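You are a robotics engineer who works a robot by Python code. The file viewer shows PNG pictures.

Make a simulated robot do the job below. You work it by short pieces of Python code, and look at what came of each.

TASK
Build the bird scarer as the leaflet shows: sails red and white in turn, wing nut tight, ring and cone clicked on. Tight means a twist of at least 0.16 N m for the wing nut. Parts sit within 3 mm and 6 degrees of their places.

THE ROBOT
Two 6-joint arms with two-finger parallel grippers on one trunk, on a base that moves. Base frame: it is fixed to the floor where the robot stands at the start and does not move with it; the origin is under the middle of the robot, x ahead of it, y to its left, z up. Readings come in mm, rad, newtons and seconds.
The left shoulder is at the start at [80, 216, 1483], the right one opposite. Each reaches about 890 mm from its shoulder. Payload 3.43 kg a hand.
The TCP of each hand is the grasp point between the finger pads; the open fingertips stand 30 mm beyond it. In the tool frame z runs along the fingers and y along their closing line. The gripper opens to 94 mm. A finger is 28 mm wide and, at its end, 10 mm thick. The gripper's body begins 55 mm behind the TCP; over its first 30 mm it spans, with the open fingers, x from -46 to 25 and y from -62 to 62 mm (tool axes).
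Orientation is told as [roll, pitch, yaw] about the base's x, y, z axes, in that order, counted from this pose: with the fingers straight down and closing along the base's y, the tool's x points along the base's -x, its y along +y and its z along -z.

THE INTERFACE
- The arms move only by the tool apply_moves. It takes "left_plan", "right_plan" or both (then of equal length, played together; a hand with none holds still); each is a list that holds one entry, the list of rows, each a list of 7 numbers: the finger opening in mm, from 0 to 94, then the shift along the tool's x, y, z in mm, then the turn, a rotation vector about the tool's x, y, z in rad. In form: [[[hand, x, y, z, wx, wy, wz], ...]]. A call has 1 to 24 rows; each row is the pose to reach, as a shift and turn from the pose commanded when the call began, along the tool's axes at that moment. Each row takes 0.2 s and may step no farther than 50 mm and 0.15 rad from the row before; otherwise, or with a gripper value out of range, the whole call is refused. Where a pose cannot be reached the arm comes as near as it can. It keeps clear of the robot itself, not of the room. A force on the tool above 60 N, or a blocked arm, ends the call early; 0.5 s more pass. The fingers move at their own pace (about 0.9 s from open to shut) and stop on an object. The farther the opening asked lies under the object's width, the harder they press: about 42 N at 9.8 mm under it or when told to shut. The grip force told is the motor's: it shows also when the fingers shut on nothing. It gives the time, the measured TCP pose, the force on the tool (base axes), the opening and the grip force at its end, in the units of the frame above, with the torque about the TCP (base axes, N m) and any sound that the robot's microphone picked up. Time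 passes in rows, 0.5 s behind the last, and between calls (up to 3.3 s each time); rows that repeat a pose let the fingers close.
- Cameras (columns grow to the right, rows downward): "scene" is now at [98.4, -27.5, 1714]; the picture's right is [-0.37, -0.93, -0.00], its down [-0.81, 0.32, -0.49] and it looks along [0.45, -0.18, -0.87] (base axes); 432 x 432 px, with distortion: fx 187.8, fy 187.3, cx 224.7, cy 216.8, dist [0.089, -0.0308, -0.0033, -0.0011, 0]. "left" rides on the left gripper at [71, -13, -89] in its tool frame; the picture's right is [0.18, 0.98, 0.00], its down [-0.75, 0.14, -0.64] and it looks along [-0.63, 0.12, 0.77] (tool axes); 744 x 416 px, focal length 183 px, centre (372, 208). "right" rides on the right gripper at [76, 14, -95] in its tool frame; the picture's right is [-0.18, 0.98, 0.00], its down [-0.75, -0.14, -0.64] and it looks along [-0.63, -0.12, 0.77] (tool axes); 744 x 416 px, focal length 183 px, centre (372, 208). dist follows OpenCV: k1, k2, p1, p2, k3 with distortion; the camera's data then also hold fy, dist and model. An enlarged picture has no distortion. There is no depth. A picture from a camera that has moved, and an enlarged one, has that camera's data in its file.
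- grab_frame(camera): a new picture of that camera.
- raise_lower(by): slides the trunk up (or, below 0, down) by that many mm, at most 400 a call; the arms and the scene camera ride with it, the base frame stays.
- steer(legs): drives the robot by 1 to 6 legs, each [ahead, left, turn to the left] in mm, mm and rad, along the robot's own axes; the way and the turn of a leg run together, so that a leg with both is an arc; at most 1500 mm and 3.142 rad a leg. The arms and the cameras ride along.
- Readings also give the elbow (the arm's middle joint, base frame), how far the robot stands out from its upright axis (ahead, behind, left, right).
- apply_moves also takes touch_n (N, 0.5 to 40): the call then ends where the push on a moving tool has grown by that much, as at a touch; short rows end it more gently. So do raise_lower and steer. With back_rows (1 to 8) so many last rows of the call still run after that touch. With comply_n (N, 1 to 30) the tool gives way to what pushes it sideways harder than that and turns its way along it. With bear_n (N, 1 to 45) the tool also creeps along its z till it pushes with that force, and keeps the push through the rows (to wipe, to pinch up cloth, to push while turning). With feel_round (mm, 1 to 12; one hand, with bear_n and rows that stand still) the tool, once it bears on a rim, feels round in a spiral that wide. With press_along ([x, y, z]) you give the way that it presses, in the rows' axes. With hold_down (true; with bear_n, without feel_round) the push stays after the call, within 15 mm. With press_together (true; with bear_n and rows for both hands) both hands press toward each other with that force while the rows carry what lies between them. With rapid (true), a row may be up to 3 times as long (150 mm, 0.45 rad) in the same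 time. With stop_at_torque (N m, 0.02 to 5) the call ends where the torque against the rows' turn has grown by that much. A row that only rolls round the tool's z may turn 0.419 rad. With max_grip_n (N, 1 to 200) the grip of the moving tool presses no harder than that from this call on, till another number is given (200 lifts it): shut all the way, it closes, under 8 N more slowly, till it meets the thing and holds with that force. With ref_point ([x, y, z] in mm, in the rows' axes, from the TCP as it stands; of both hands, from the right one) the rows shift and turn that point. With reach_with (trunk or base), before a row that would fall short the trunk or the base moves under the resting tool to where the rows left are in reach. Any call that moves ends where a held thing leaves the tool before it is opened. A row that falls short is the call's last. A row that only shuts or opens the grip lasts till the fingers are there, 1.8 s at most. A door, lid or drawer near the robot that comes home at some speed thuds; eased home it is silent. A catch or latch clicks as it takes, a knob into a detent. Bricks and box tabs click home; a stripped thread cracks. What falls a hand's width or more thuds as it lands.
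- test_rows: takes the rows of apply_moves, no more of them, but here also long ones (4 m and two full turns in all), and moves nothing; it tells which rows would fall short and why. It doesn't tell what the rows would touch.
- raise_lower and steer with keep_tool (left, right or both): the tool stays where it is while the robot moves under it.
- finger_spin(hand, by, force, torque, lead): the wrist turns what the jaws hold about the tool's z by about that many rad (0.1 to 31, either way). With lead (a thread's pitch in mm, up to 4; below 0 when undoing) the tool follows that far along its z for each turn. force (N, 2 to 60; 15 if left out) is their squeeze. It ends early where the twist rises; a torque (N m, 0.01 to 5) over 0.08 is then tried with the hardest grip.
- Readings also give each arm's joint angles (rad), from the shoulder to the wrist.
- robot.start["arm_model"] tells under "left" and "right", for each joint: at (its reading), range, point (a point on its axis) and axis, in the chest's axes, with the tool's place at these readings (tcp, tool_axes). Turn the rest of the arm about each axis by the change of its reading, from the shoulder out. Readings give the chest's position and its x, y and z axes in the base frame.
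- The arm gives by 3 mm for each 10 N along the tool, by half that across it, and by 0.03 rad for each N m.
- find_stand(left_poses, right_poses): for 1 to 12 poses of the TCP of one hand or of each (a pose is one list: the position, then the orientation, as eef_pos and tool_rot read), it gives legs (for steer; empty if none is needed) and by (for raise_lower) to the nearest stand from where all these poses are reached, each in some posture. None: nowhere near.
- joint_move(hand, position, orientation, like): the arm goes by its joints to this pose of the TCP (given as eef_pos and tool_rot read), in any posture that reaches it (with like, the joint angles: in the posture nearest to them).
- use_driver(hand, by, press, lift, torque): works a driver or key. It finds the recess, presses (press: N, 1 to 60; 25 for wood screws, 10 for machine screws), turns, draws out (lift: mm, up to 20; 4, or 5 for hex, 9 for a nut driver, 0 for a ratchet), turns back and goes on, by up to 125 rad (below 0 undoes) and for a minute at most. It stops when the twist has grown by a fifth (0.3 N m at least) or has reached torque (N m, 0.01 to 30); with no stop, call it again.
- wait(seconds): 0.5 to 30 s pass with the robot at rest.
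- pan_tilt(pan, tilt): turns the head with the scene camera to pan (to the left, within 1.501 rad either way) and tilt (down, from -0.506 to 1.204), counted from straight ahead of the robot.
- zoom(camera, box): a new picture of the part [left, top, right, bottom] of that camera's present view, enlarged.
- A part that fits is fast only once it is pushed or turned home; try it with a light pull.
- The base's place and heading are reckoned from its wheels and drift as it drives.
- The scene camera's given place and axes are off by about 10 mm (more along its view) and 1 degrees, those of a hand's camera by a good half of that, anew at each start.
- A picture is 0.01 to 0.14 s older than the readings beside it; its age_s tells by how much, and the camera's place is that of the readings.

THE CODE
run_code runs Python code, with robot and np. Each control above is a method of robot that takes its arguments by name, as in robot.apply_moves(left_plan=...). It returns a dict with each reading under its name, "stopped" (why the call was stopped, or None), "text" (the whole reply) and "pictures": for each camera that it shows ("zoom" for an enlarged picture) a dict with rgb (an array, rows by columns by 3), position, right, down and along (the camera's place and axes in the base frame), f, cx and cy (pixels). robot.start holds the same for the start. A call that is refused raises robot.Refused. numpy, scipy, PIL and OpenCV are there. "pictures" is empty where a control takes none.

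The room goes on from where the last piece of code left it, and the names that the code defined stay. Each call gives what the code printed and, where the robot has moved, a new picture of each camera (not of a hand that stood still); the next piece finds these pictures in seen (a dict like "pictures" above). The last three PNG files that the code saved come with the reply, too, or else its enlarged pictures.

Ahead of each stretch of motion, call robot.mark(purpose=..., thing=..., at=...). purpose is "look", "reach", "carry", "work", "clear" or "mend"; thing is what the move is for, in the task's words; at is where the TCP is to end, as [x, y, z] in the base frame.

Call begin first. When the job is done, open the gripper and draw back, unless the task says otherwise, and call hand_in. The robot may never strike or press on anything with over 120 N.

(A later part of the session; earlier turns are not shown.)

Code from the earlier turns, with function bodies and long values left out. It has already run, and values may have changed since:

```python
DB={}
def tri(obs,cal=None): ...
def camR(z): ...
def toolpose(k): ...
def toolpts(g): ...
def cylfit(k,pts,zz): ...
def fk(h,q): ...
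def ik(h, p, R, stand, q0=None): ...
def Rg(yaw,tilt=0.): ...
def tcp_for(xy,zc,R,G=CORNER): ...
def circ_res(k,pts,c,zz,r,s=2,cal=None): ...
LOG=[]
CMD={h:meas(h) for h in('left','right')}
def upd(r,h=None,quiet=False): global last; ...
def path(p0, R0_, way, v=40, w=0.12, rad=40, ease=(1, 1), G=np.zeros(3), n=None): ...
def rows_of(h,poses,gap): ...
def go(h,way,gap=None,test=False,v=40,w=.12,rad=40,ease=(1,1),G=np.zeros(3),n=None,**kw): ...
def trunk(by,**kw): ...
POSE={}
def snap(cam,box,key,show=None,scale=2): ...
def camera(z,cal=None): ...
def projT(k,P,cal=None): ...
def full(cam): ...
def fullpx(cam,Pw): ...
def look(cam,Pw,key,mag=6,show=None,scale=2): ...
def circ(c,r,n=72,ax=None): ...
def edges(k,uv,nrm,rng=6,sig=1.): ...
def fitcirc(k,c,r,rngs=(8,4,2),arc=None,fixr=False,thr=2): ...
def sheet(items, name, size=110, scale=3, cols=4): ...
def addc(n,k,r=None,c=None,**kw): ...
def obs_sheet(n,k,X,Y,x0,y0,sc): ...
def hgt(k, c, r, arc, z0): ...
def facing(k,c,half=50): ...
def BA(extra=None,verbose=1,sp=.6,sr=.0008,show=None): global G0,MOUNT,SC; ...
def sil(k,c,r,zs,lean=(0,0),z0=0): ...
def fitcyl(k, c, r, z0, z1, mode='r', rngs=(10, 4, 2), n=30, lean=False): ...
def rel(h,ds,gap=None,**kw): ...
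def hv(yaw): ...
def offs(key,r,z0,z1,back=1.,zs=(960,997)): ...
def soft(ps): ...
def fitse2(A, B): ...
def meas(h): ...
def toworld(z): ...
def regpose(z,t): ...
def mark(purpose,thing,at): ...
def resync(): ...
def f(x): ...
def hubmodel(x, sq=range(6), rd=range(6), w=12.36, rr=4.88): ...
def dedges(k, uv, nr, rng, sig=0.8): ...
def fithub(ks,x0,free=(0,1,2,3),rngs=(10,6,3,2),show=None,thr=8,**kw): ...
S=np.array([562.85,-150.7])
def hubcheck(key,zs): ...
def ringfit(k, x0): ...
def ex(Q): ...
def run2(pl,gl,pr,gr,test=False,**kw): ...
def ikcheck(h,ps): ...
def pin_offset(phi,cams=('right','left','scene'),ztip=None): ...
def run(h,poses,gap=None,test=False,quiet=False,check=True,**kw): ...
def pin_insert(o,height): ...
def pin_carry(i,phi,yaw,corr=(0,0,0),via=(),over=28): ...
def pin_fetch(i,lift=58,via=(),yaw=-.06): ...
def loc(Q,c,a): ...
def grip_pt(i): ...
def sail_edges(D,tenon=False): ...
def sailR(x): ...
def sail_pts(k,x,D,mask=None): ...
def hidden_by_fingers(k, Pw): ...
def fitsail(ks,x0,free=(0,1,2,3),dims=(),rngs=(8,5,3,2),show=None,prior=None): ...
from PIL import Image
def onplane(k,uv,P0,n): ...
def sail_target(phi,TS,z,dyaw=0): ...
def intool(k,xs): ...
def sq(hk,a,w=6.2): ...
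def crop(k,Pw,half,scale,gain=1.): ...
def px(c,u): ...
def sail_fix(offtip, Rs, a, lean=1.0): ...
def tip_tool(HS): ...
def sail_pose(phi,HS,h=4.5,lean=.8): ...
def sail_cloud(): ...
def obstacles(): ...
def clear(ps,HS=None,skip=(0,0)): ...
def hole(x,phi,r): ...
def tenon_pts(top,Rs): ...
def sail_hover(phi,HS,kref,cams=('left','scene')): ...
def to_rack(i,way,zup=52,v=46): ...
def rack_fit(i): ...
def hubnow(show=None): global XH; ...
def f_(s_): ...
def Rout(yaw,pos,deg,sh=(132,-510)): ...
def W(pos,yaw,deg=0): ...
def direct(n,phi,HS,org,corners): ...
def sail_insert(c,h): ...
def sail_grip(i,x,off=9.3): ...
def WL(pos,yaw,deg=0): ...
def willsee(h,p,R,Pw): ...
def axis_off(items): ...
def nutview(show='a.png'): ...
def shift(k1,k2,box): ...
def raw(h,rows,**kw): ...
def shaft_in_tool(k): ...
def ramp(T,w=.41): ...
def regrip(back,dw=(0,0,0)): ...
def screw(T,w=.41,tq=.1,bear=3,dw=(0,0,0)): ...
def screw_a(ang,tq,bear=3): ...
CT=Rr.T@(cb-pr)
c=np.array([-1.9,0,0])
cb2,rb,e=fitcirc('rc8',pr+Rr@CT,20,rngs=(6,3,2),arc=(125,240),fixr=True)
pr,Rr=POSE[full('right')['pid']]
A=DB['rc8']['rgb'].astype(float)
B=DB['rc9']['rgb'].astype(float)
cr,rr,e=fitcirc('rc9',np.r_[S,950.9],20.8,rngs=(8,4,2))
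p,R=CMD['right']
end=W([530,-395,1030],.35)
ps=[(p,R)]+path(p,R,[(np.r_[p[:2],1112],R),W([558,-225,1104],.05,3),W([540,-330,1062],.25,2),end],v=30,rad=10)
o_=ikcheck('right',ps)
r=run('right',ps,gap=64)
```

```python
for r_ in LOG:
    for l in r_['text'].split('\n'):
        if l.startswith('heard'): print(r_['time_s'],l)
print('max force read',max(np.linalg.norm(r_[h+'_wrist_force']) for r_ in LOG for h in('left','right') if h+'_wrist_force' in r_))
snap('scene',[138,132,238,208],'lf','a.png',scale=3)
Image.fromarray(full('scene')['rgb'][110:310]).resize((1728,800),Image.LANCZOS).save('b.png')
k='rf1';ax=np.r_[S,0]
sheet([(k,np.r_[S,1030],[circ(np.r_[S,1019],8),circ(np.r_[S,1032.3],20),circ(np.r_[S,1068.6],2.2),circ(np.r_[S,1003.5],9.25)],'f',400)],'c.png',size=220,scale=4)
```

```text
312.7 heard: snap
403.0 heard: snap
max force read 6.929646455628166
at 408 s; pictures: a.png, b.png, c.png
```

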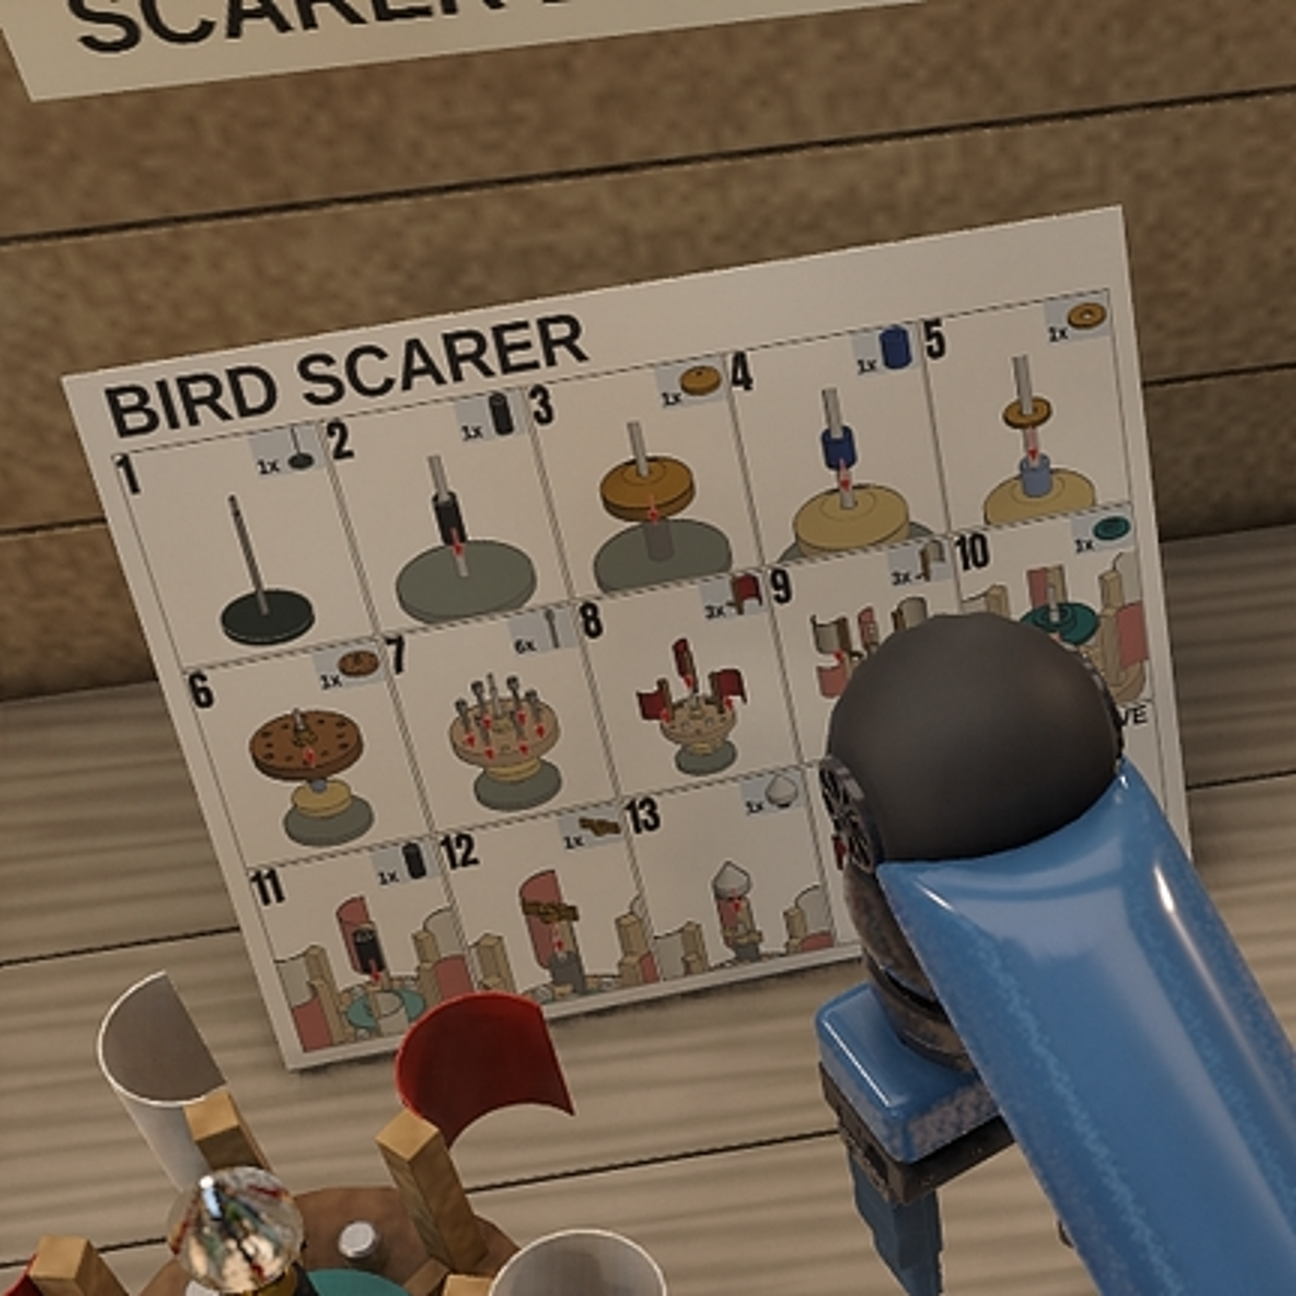

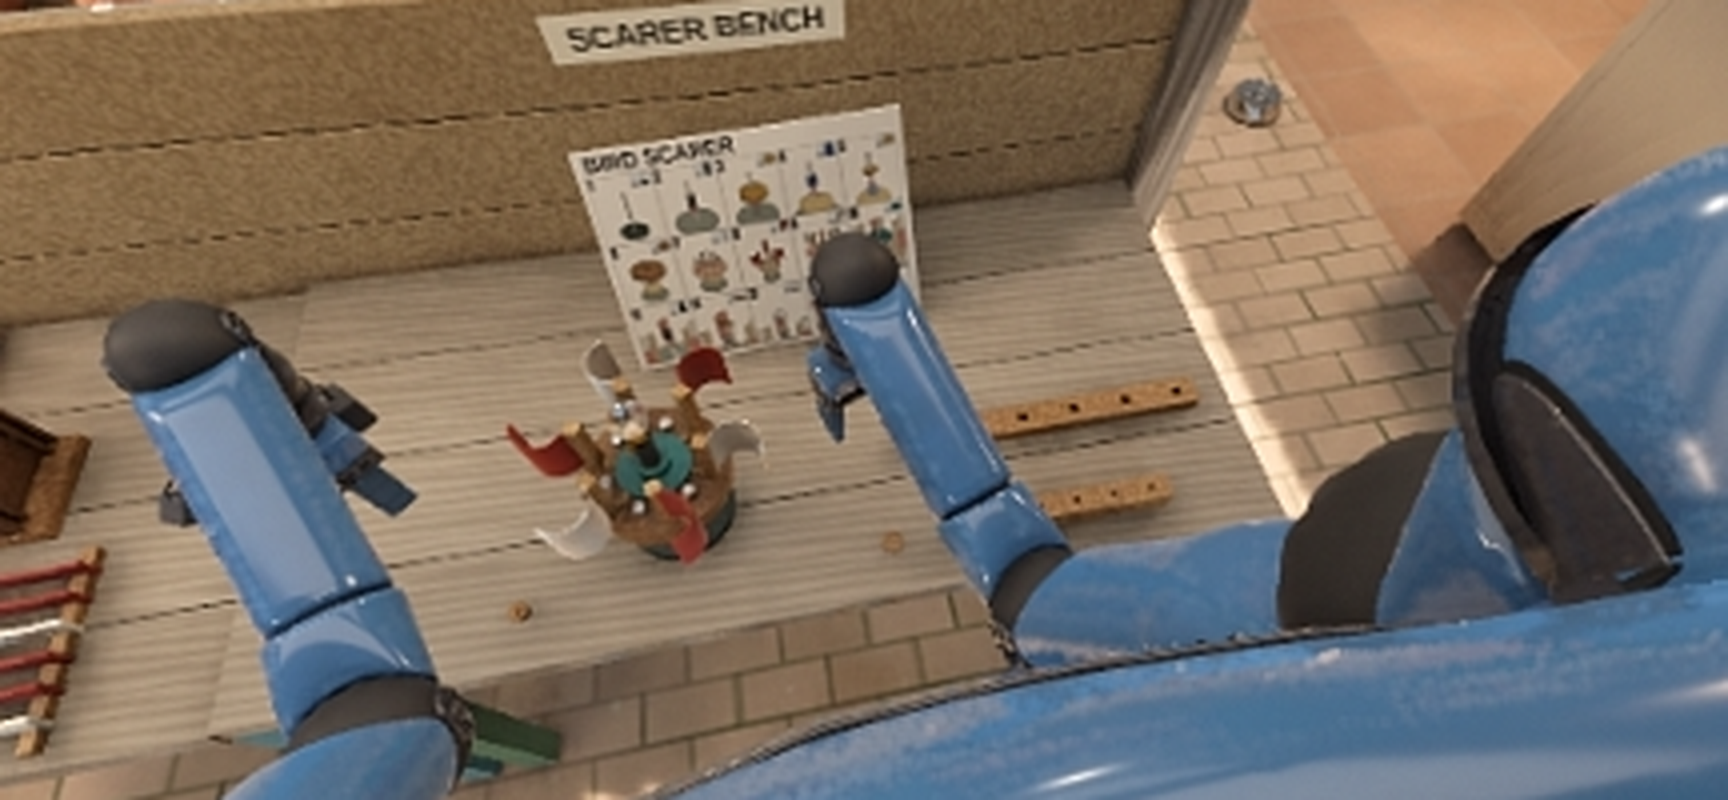

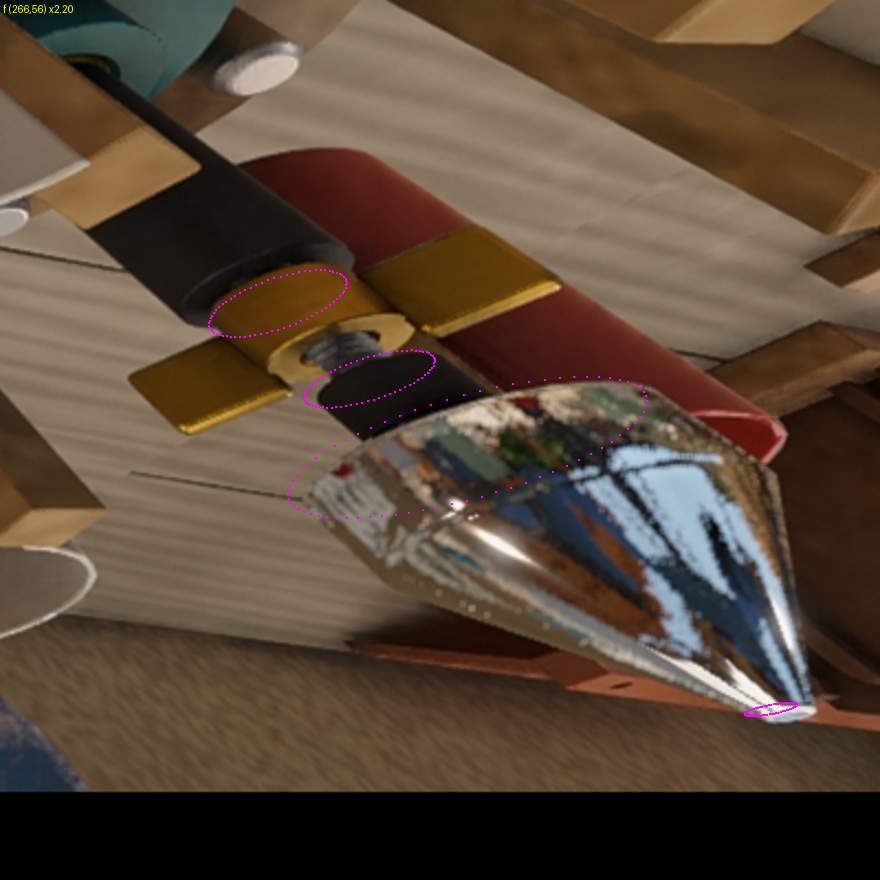

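```python
from PIL import Image
r = robot.grab_frame(camera="scene")
print(r["text"][:1500])
Image.fromarray(r["pictures"]["scene"]["rgb"]).resize((864,864), Image.LANCZOS).save("last_scene.png")
r2 = robot.grab_frame(camera="left")
Image.fromarray(r2["pictures"]["left"]["rgb"]).save("last_left.png")
r3 = robot.grab_frame(camera="right")
Image.fromarray(r3["pictures"]["right"]["rgb"]).save("last_right.png")
```

```text
taken
at 408 s; pictures: last_scene.png, last_left.png, last_right.png
```

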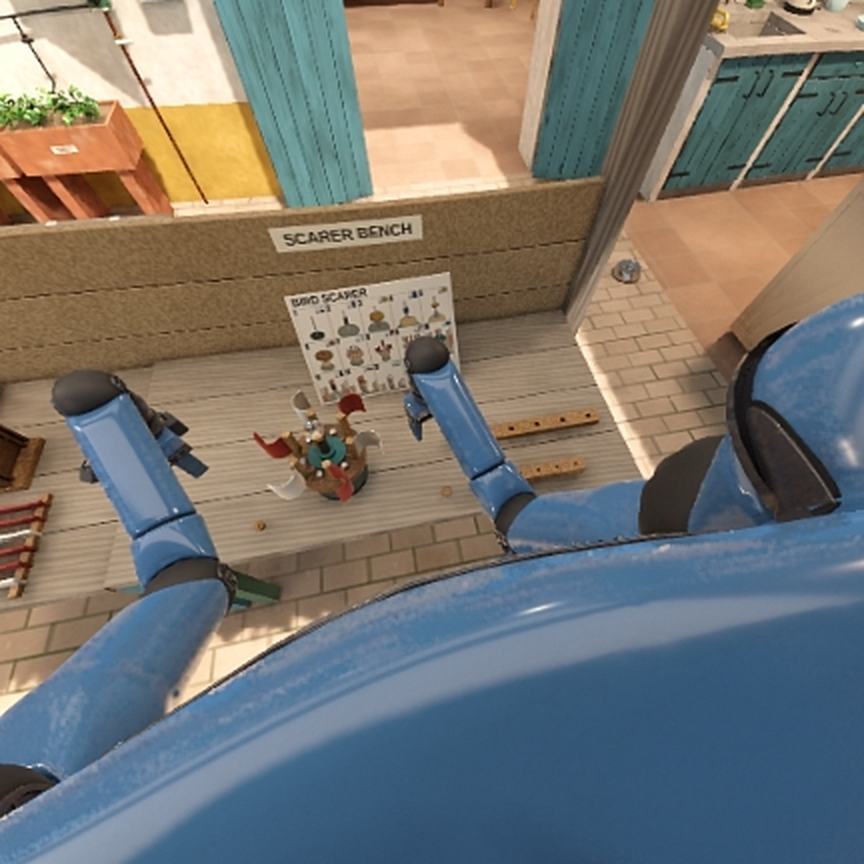

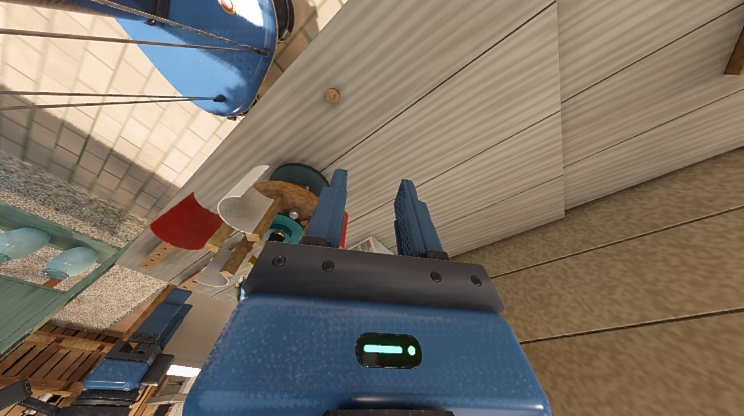

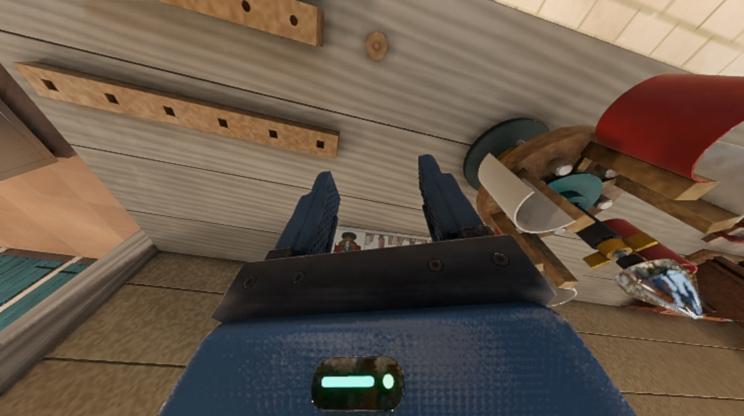

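Request:
hand_in()

```text
Handed in.
```

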